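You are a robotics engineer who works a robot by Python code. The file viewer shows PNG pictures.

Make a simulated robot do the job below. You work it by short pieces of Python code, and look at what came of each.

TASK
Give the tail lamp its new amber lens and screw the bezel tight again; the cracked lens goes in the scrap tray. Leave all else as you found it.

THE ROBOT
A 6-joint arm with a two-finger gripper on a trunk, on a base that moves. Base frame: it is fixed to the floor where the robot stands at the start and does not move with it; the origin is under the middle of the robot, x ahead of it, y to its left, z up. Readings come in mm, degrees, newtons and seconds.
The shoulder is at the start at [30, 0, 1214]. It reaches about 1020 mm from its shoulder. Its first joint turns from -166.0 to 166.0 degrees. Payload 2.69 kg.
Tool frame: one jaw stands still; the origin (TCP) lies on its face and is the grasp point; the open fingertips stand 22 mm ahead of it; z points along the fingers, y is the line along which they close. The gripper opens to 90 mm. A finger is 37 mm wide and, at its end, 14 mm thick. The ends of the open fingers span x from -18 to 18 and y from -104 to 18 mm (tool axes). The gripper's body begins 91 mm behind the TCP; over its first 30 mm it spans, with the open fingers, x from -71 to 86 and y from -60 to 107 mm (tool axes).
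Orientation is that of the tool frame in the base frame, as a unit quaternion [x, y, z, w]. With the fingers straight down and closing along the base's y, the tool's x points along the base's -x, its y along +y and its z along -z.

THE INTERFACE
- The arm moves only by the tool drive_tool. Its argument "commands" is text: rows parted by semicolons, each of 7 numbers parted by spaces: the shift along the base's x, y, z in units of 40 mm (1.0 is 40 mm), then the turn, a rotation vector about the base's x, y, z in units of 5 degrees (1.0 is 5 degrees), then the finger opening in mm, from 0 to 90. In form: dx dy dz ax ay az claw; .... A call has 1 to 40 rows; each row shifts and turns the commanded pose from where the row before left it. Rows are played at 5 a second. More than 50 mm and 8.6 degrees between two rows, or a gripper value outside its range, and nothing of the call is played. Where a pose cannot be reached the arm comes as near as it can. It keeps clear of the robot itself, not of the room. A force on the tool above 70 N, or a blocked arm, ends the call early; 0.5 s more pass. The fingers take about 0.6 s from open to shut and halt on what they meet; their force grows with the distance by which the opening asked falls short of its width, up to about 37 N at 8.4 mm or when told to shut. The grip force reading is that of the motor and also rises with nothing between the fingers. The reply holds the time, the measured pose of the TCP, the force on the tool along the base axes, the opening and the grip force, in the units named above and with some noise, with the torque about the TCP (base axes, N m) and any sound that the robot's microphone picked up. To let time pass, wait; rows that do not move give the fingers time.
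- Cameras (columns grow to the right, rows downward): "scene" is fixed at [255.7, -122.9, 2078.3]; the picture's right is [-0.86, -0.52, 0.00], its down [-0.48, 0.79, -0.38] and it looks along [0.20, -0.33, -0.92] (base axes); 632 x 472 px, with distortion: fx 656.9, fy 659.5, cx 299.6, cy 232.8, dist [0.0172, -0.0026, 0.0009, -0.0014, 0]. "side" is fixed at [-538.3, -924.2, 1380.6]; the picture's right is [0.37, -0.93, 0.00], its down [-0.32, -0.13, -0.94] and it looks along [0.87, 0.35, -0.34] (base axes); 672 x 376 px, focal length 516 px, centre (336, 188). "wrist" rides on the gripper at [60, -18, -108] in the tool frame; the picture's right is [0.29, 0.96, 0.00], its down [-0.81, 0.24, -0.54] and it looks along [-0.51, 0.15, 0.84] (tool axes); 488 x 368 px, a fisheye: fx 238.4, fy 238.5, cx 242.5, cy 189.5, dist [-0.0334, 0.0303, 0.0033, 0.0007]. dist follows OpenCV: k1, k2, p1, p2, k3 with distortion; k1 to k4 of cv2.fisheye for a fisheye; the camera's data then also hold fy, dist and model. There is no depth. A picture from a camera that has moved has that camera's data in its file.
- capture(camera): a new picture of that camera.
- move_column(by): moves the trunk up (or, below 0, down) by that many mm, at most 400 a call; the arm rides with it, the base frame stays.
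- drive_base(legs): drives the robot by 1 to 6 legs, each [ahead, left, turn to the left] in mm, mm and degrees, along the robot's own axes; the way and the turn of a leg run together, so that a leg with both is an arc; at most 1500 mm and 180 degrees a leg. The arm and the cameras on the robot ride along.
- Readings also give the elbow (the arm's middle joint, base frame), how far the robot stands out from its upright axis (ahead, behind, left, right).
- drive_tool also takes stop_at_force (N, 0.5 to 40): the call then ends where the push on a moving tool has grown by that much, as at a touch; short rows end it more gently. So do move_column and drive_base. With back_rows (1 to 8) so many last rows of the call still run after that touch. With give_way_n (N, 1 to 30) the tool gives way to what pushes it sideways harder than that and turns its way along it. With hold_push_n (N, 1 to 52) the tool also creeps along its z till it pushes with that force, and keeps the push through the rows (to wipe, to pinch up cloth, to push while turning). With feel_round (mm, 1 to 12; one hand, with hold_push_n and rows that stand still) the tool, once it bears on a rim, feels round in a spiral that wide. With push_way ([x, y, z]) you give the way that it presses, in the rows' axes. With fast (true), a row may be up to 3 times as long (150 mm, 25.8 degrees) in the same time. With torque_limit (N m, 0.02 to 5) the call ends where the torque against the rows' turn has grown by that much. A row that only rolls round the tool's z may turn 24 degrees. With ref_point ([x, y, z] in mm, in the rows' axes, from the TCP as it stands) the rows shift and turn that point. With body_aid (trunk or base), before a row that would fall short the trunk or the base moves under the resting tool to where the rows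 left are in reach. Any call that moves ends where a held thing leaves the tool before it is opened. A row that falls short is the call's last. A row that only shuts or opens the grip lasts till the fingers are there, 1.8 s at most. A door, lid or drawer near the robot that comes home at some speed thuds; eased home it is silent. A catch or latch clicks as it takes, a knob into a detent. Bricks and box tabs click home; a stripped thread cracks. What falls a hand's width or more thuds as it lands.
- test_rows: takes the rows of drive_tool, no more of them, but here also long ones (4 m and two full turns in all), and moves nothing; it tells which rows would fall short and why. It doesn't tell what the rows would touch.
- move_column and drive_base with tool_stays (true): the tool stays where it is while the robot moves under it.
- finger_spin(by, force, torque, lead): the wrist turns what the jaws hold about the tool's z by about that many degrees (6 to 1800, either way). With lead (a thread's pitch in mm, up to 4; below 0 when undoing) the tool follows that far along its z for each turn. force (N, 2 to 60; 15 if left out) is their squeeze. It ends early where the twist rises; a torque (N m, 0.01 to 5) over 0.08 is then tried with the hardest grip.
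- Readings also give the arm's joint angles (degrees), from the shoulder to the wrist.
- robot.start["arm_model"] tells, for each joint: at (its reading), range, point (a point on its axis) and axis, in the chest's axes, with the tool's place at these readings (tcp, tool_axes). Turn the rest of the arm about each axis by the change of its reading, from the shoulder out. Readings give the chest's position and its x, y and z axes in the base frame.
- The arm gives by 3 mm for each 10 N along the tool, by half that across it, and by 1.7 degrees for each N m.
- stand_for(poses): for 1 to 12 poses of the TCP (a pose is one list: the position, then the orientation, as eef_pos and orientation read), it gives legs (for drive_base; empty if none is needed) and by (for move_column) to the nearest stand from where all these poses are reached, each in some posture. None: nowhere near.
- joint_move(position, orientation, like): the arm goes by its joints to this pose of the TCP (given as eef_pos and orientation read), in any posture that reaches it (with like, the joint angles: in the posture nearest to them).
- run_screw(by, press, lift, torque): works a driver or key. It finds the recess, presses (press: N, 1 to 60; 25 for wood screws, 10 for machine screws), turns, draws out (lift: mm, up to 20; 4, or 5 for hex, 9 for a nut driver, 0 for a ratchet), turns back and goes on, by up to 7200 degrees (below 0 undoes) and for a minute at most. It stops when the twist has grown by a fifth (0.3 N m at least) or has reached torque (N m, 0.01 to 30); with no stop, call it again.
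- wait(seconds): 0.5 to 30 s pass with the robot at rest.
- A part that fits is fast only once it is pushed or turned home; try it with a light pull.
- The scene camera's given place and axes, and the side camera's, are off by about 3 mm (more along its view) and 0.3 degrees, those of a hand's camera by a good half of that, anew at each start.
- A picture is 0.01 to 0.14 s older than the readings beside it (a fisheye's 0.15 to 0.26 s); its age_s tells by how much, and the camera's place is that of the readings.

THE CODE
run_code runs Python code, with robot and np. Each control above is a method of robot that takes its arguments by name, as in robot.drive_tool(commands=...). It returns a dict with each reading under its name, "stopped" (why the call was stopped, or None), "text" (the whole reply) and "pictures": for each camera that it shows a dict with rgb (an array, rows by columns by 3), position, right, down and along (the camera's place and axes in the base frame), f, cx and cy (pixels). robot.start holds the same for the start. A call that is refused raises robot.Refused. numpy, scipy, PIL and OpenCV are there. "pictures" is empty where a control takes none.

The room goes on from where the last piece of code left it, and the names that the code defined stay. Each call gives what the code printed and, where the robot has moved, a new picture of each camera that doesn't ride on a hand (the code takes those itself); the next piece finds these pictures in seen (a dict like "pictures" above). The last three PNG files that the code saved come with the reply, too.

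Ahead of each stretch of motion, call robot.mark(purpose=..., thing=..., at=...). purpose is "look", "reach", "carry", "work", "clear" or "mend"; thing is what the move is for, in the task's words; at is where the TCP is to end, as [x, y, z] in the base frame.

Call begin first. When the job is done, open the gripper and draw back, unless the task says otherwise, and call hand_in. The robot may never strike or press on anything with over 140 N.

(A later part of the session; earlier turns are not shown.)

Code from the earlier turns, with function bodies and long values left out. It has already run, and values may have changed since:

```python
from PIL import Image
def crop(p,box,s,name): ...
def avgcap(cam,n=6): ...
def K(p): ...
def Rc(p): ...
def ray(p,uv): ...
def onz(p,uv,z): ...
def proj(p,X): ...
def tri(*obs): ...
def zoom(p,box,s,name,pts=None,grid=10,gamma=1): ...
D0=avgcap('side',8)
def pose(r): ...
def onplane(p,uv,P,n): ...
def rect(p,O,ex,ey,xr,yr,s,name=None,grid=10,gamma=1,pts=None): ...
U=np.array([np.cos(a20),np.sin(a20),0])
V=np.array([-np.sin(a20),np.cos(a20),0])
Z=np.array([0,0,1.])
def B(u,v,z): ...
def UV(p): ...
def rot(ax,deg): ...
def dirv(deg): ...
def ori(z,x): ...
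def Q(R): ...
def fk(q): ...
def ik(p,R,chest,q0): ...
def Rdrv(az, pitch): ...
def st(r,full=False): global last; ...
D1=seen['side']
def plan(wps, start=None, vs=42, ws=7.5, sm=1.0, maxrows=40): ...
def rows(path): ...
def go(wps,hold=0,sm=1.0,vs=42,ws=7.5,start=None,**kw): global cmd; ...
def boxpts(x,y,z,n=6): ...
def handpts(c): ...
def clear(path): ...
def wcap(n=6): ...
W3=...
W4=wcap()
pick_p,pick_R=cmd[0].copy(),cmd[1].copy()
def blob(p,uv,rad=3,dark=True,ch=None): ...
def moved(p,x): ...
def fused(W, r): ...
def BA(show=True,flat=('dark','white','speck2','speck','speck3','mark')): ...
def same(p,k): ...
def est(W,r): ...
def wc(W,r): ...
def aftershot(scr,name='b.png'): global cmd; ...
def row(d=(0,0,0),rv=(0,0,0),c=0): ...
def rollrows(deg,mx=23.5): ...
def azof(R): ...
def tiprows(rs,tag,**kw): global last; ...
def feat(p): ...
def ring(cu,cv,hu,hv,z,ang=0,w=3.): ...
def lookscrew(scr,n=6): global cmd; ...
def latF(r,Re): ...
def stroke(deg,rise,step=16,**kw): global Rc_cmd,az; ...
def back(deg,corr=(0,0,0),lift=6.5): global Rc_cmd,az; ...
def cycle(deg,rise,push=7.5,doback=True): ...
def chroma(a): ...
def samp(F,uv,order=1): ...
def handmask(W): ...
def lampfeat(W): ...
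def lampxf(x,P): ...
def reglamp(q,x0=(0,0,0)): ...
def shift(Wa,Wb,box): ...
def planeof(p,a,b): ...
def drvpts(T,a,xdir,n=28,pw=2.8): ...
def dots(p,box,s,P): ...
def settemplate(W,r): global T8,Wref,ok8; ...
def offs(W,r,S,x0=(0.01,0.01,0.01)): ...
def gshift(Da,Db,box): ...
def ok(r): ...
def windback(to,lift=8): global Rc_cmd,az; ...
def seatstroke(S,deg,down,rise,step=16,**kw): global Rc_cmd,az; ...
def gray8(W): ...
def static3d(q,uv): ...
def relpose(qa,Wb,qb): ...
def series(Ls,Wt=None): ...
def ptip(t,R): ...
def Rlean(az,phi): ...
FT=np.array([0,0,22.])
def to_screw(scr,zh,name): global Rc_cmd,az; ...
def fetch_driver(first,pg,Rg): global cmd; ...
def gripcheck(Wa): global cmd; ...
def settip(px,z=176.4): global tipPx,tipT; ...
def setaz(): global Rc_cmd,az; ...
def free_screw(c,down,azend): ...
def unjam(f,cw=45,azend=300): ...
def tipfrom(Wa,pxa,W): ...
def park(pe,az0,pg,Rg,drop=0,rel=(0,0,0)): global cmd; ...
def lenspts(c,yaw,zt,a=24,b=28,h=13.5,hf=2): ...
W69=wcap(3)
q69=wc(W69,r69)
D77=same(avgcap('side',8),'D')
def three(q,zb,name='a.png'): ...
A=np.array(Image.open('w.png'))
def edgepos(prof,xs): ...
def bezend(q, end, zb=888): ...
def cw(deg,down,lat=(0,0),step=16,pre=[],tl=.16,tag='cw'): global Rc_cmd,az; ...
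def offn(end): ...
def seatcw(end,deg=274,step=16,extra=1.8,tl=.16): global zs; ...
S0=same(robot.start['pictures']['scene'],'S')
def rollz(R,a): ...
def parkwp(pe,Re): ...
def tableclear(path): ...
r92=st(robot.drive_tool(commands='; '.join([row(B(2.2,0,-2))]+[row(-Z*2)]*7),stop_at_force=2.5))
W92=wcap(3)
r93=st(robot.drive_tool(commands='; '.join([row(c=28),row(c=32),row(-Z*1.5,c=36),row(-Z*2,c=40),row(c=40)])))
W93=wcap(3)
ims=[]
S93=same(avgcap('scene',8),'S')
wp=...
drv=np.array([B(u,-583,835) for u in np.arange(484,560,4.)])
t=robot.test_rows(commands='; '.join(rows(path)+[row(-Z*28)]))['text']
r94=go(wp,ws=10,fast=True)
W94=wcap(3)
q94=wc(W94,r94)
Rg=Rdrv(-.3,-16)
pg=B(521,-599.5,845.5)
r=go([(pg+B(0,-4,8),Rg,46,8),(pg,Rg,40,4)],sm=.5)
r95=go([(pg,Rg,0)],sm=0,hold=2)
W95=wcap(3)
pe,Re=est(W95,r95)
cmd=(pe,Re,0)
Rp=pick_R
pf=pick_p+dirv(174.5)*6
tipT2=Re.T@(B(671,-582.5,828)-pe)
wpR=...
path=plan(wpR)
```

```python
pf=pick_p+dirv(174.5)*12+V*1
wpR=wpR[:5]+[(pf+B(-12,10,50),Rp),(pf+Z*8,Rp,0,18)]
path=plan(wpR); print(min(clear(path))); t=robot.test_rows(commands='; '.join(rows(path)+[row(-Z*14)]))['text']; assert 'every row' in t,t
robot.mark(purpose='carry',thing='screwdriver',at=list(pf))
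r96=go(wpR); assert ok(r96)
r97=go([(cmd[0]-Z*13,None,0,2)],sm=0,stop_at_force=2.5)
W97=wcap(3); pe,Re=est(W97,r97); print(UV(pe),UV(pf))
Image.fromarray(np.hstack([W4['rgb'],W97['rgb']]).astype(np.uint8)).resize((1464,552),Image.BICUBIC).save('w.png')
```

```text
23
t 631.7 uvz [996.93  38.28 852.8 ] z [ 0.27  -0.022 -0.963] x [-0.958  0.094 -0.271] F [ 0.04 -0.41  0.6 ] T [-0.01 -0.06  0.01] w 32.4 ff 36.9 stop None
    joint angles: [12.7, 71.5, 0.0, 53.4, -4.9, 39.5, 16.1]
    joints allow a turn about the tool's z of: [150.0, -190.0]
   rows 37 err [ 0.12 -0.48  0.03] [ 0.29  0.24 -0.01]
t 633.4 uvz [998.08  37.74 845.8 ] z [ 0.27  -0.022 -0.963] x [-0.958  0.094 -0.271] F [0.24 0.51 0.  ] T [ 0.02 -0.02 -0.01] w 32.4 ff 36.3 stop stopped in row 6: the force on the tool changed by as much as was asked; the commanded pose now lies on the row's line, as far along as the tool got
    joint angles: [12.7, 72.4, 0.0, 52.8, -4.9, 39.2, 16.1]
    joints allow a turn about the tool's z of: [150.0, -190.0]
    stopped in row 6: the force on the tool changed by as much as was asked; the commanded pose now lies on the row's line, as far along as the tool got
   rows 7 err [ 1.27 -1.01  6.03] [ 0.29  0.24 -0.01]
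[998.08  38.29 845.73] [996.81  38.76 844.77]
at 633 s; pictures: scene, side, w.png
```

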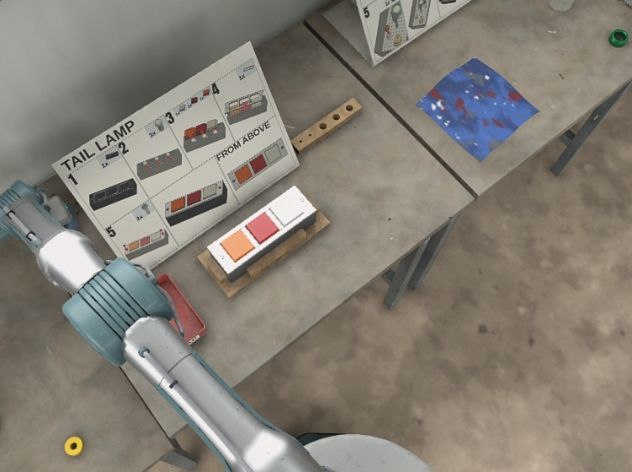

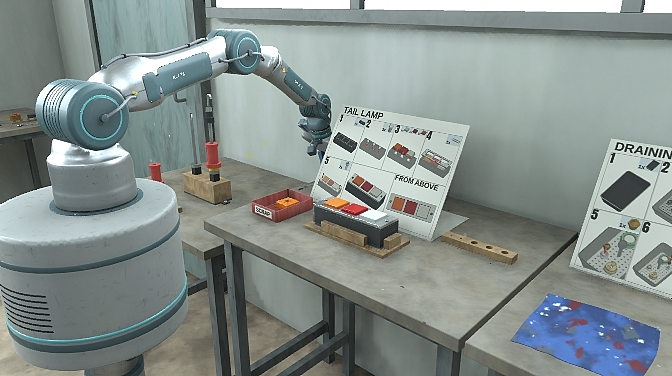

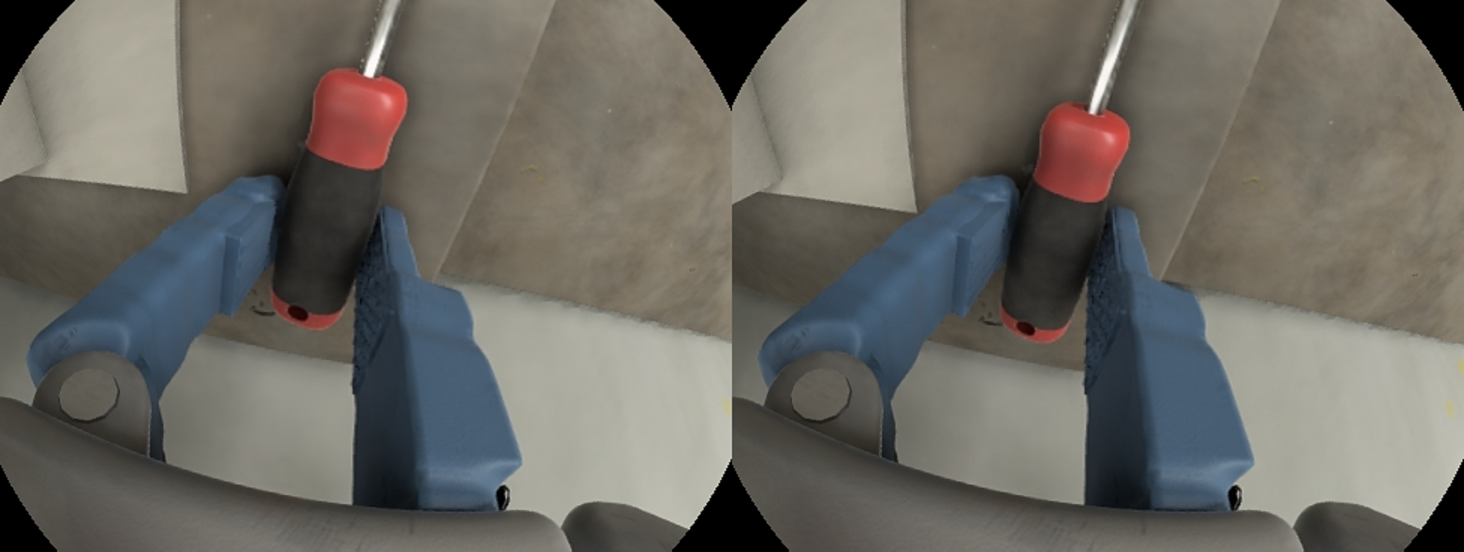

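```python
blk=UV(onz(D77,(222,202),820)); print('neighbour tool block',blk)
y=Rp[:,1]; pend=B(585,120,1020); assert np.linalg.norm(blk[:2]-np.array([560,260]))>170
robot.mark(purpose='clear',thing='screwdriver',at=list(pend))
r=st(robot.drive_tool(commands='; '.join([row(c=32),row(c=36),row(y*1.5,c=40),row(y*2+Z*1,c=44)])))
W98=wcap(2); pe,Re=est(W98,r); cmd=(pe,Re,44)
wp=[(pe+B(-2,2,10),Re,48,7),(pf+B(-12,11,52),Rp,50,20),(B(880,62,965),Rp,56),(pend,Rdrv(174.5,0),90)]
path=plan(wp); print(clear(path)); t=robot.test_rows(commands='; '.join(rows(path)))['text']; assert 'every row' in t,t
r99=go(wp)
SF=same(avgcap('scene',10),'S'); DF=same(avgcap('side',10),'D')
Image.fromarray(np.hstack([np.asarray(S0['rgb'])[20:400,0:480],np.asarray(SF['rgb'])[20:400,0:480]]).astype(np.uint8)).resize((1536,608),Image.BICUBIC).save('s.png')
zoom(D0,(245,180,420,265),8,'d.png',grid=0); A=np.array(Image.open('d.png')); zoom(DF,(245,180,420,265),8,'d.png',grid=0); Image.fromarray(np.vstack([A,np.array(Image.open('d.png'))])).save('d.png')
rect(S0,B(0,0,835),-V,-U,(-110,90),(-1110,-800),3,'a.png',grid=20); A=np.array(Image.open('a.png')); rect(SF,B(0,0,835),-V,-U,(-110,90),(-1110,-800),3,'a.png',grid=20); Image.fromarray(np.hstack([A,np.array(Image.open('a.png'))])).save('a.png')
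```

```text
neighbour tool block [633.84 135.9  820.  ]
Traceback (most recent call last):
  File "code142", line 2, in <module>
    y=Rp[:,1]; pend=B(585,120,1020); assert np.linalg.norm(blk[:2]-np.array([560,260]))>170
                                            ^^^^^^^^^^^^^^^^^^^^^^^^^^^^^^^^^^^^^^^^^^^^^^^
AssertionError
at 633 s; pictures: none, as the robot has not moved
```

```python
def tri2(a,pa,b,pb):
    (o1,d1),(o2,d2)=ray(a,pa),ray(b,pb); t=np.linalg.lstsq(np.c_[d1,-d2],o2-o1,rcond=None)[0]; X1,X2=o1+t[0]*d1,o2+t[1]*d2; return UV((X1+X2)/2),round(float(np.linalg.norm(X1-X2)),1)
print('block',tri2(D77,(208,187),q69,(437,203)))
print('clamp',tri2(D77,(224,203),q69,(408,187)))
zoom(W69,(360,90,488,290),5,'w.png',grid=20); zoom(D77,(160,80,330,250),5,'d.png',grid=20)
```

```text
block (array([782.35, 429.32, 756.74]), 4.6)
clamp (array([784.32, 348.85, 719.12]), 11.5)
at 633 s; pictures: w.png, d.png
```

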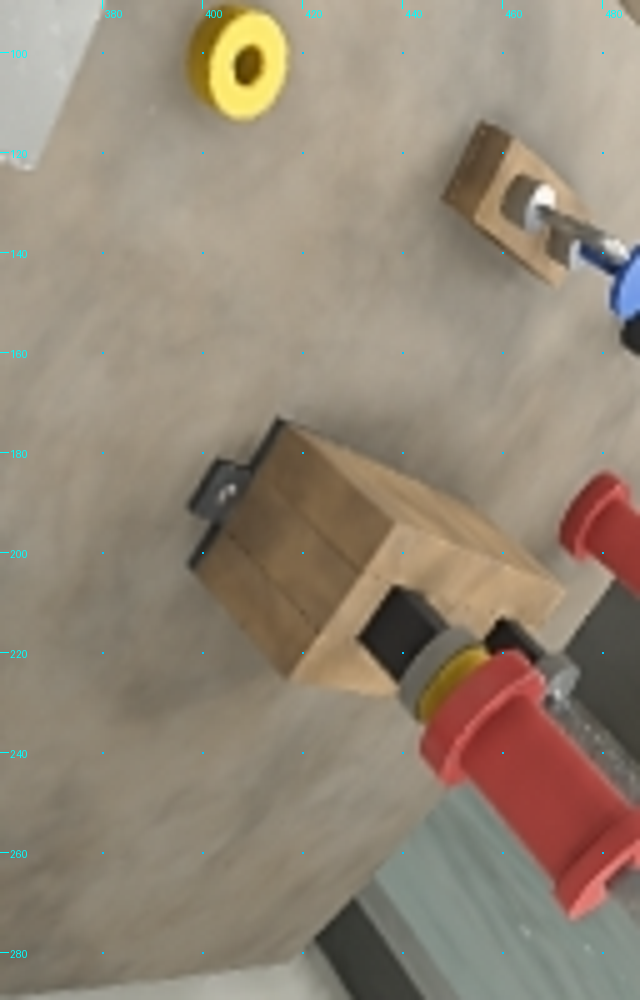

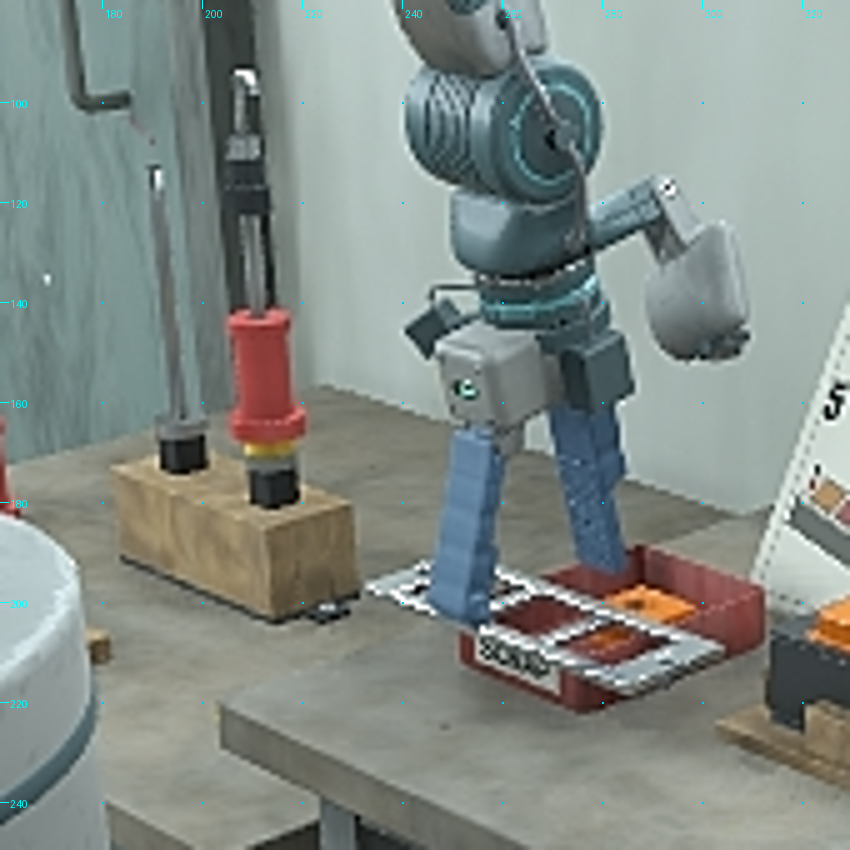

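```python
y=Rp[:,1]; pend=B(585,120,1020)
robot.mark(purpose='clear',thing='screwdriver',at=list(pend))
r=st(robot.drive_tool(commands='; '.join([row(c=32),row(c=36),row(y*1.5,c=40),row(y*2+Z*1,c=44)])))
W98=wcap(2); pe,Re=est(W98,r); cmd=(pe,Re,44)
wp=[(pe+B(-2,2,10),Re,48,7),(pf+B(-12,11,52),Rp,50,20),(B(880,62,965),Rp,56),(pend,Rdrv(174.5,0),90)]
path=plan(wp); print(clear(path)); t=robot.test_rows(commands='; '.join(rows(path)))['text']; assert 'every row' in t,t
r99=go(wp)
SF=same(avgcap('scene',10),'S'); DF=same(avgcap('side',10),'D')
Image.fromarray(np.hstack([np.asarray(S0['rgb'])[20:400,0:480],np.asarray(SF['rgb'])[20:400,0:480]]).astype(np.uint8)).resize((1536,608),Image.BICUBIC).save('s.png')
zoom(D1,(245,180,420,265),8,'d.png',grid=0); A=np.array(Image.open('d.png')); zoom(DF,(245,180,420,265),8,'d.png',grid=0); Image.fromarray(np.vstack([A,np.array(Image.open('d.png'))])).save('d.png')
rect(S0,B(0,0,835),-V,-U,(-110,90),(-1110,-800),3,'a.png',grid=20); A=np.array(Image.open('a.png')); rect(SF,B(0,0,835),-V,-U,(-110,90),(-1110,-800),3,'a.png',grid=20); Image.fromarray(np.hstack([A,np.array(Image.open('a.png'))])).save('a.png')
```

```text
t 634.8 uvz [996.94  43.81 846.5 ] z [ 0.265 -0.023 -0.964] x [-0.959  0.096 -0.266] F [-0.86 -0.85  0.3 ] T [-0.01  0.04  0.  ] w 44.3 ff 0.0 stop None
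    joint angles: [12.3, 72.7, 0.0, 52.2, -4.9, 39.8, 16.4]
    joints allow a turn about the tool's z of: [150.0, -190.0]
[28, 28, 28, 29, 29, 26, 24, 24, 28, 59, 96, 135, 173, 212, 252, 284, 290]
t 638.8 uvz [ 582.49  120.28 1021.6 ] z [ 0.004  0.001 -1.   ] x [-0.996  0.092 -0.004] F [-0.53 -0.3  -1.1 ] T [ 0.01 -0.02  0.01] w 90.0 ff 0.0 stop None
    joint angles: [-4.4, 18.4, 0.0, 127.7, -0.2, 33.4, 29.6]
    joints allow a turn about the tool's z of: [140.0, -200.0]
   rows 16 err [-2.51  0.28  1.6 ] [ 0.03 -0.23  0.21]
at 639 s; pictures: scene, side, s.png, d.png, a.png
```

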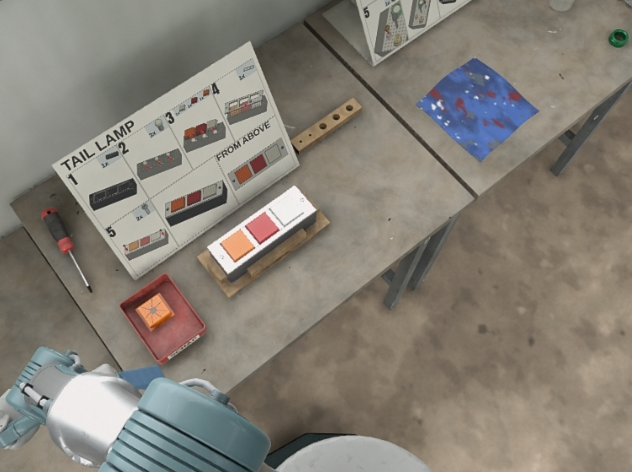

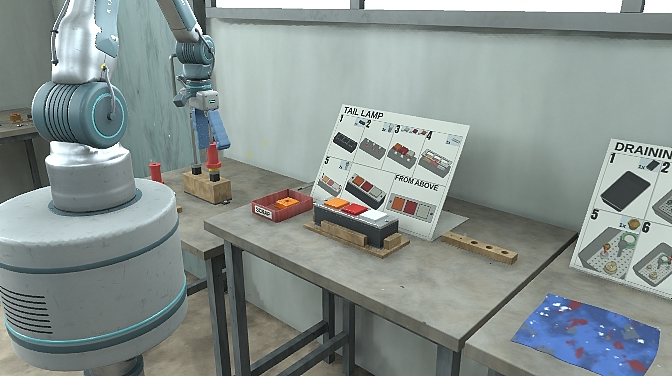

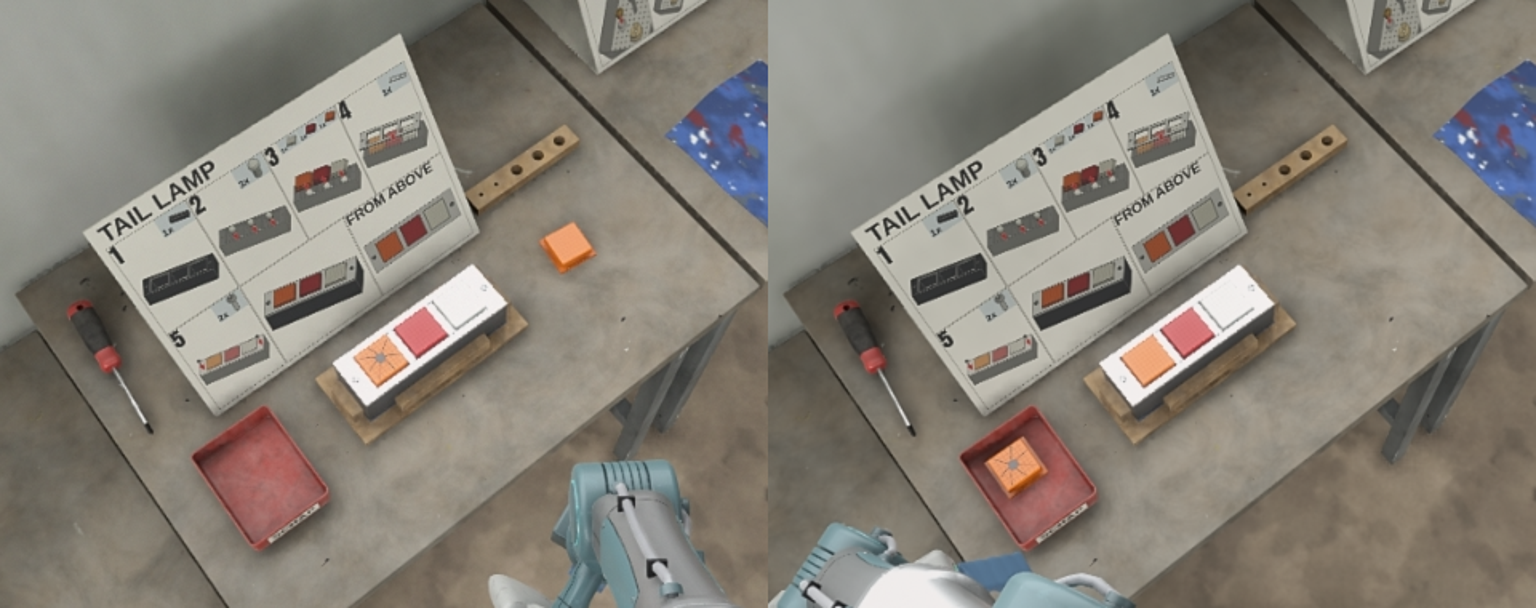

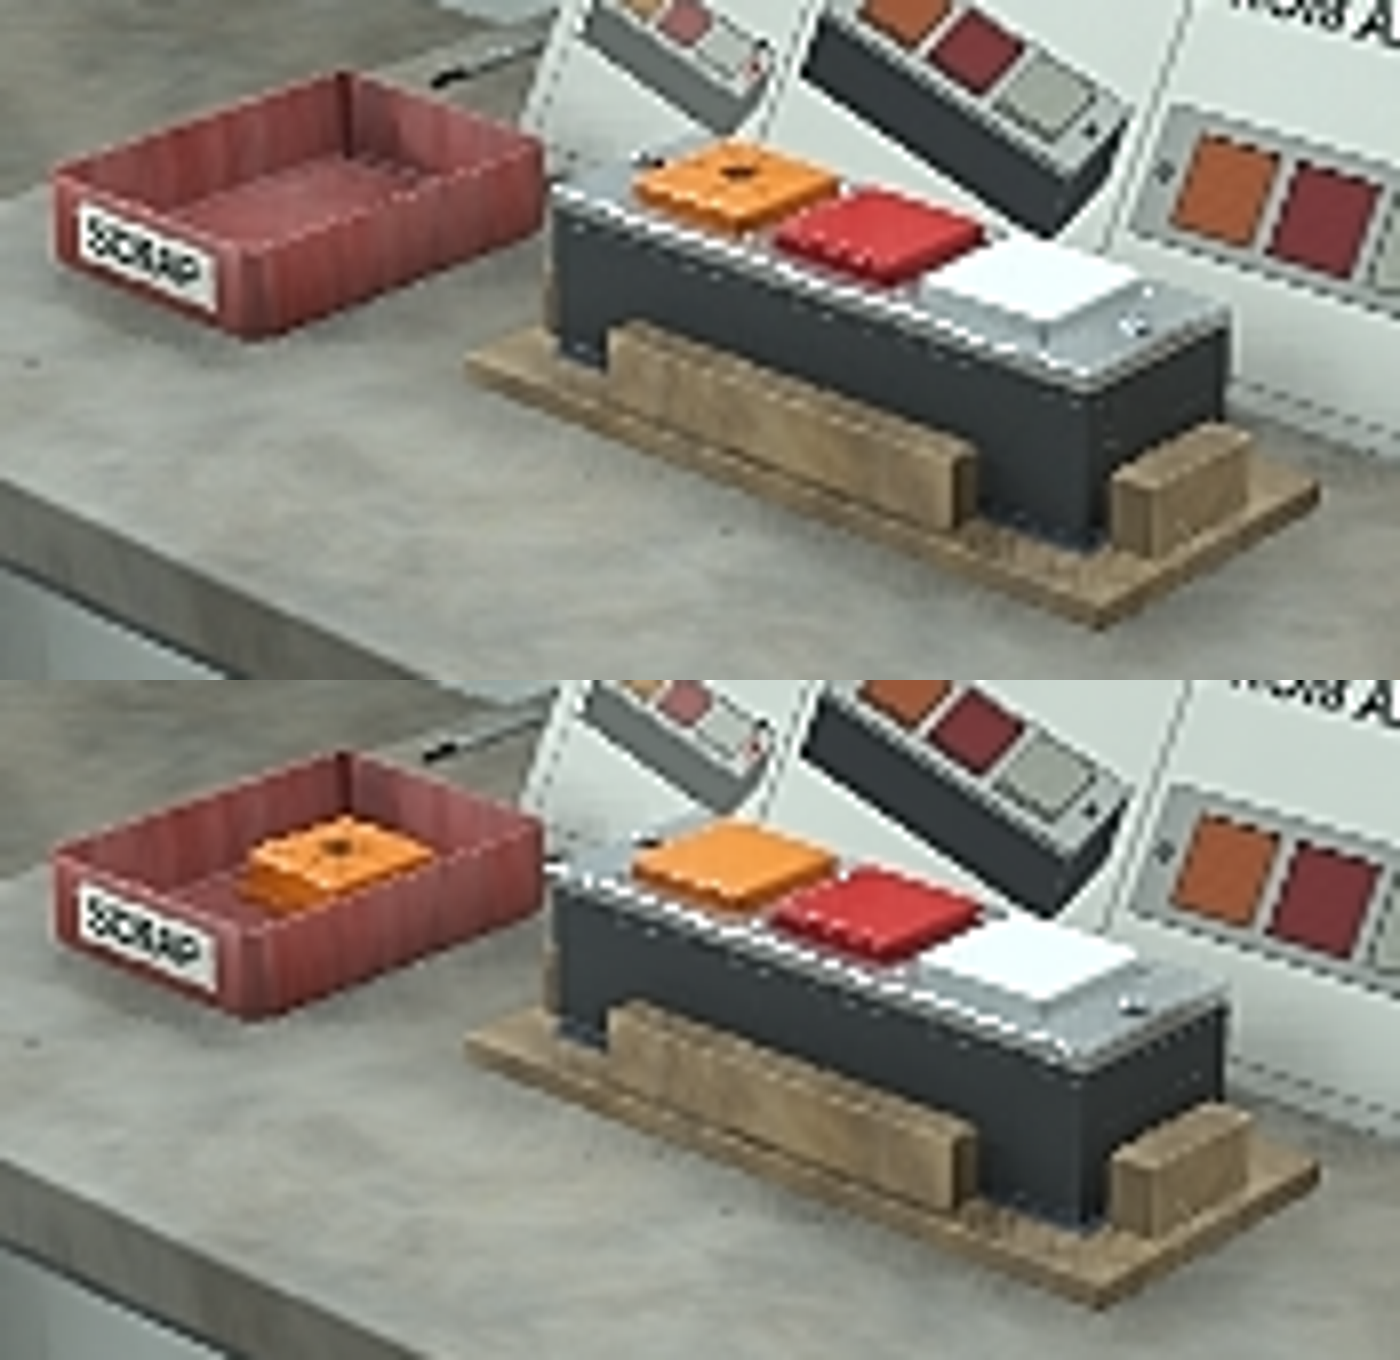

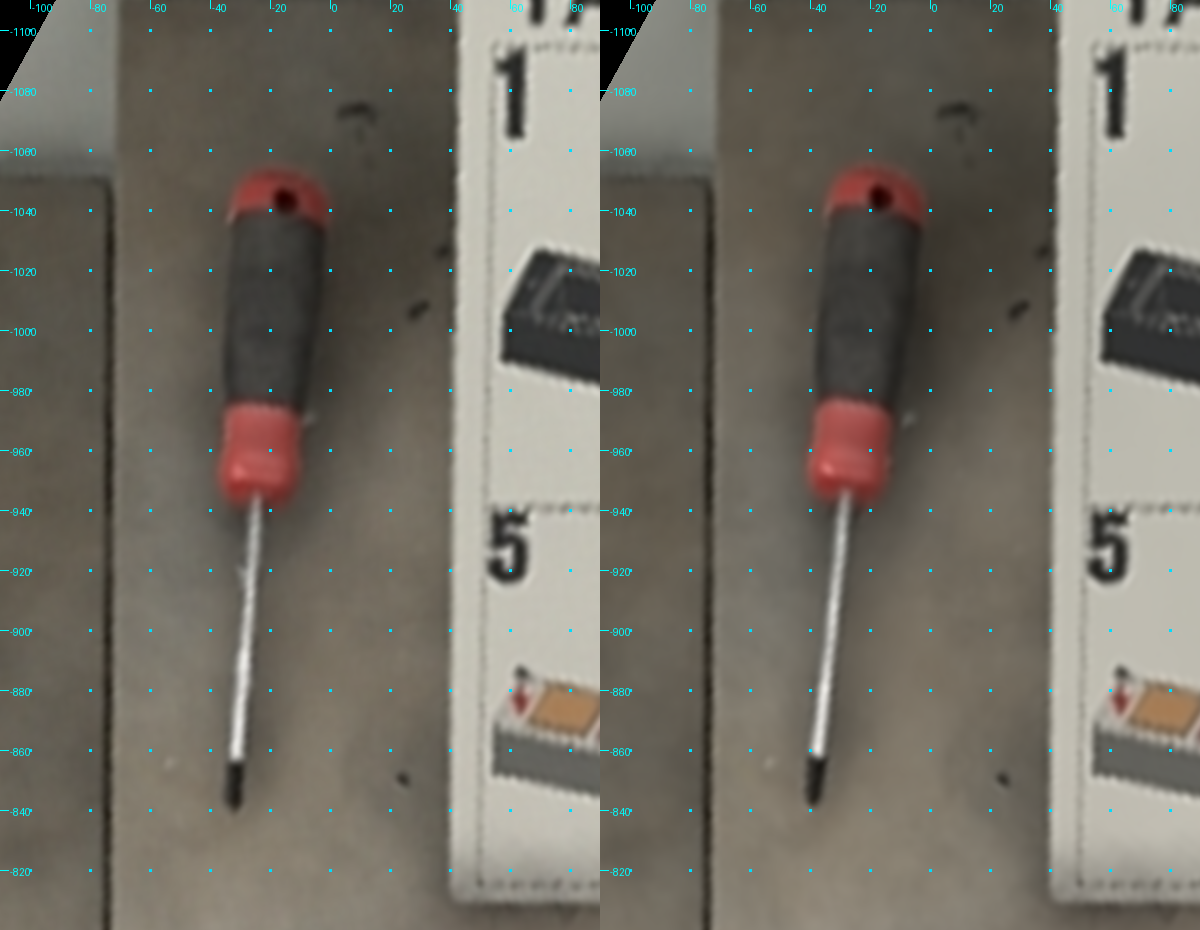

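Request:
hand_in()

```text
Handed in.
```

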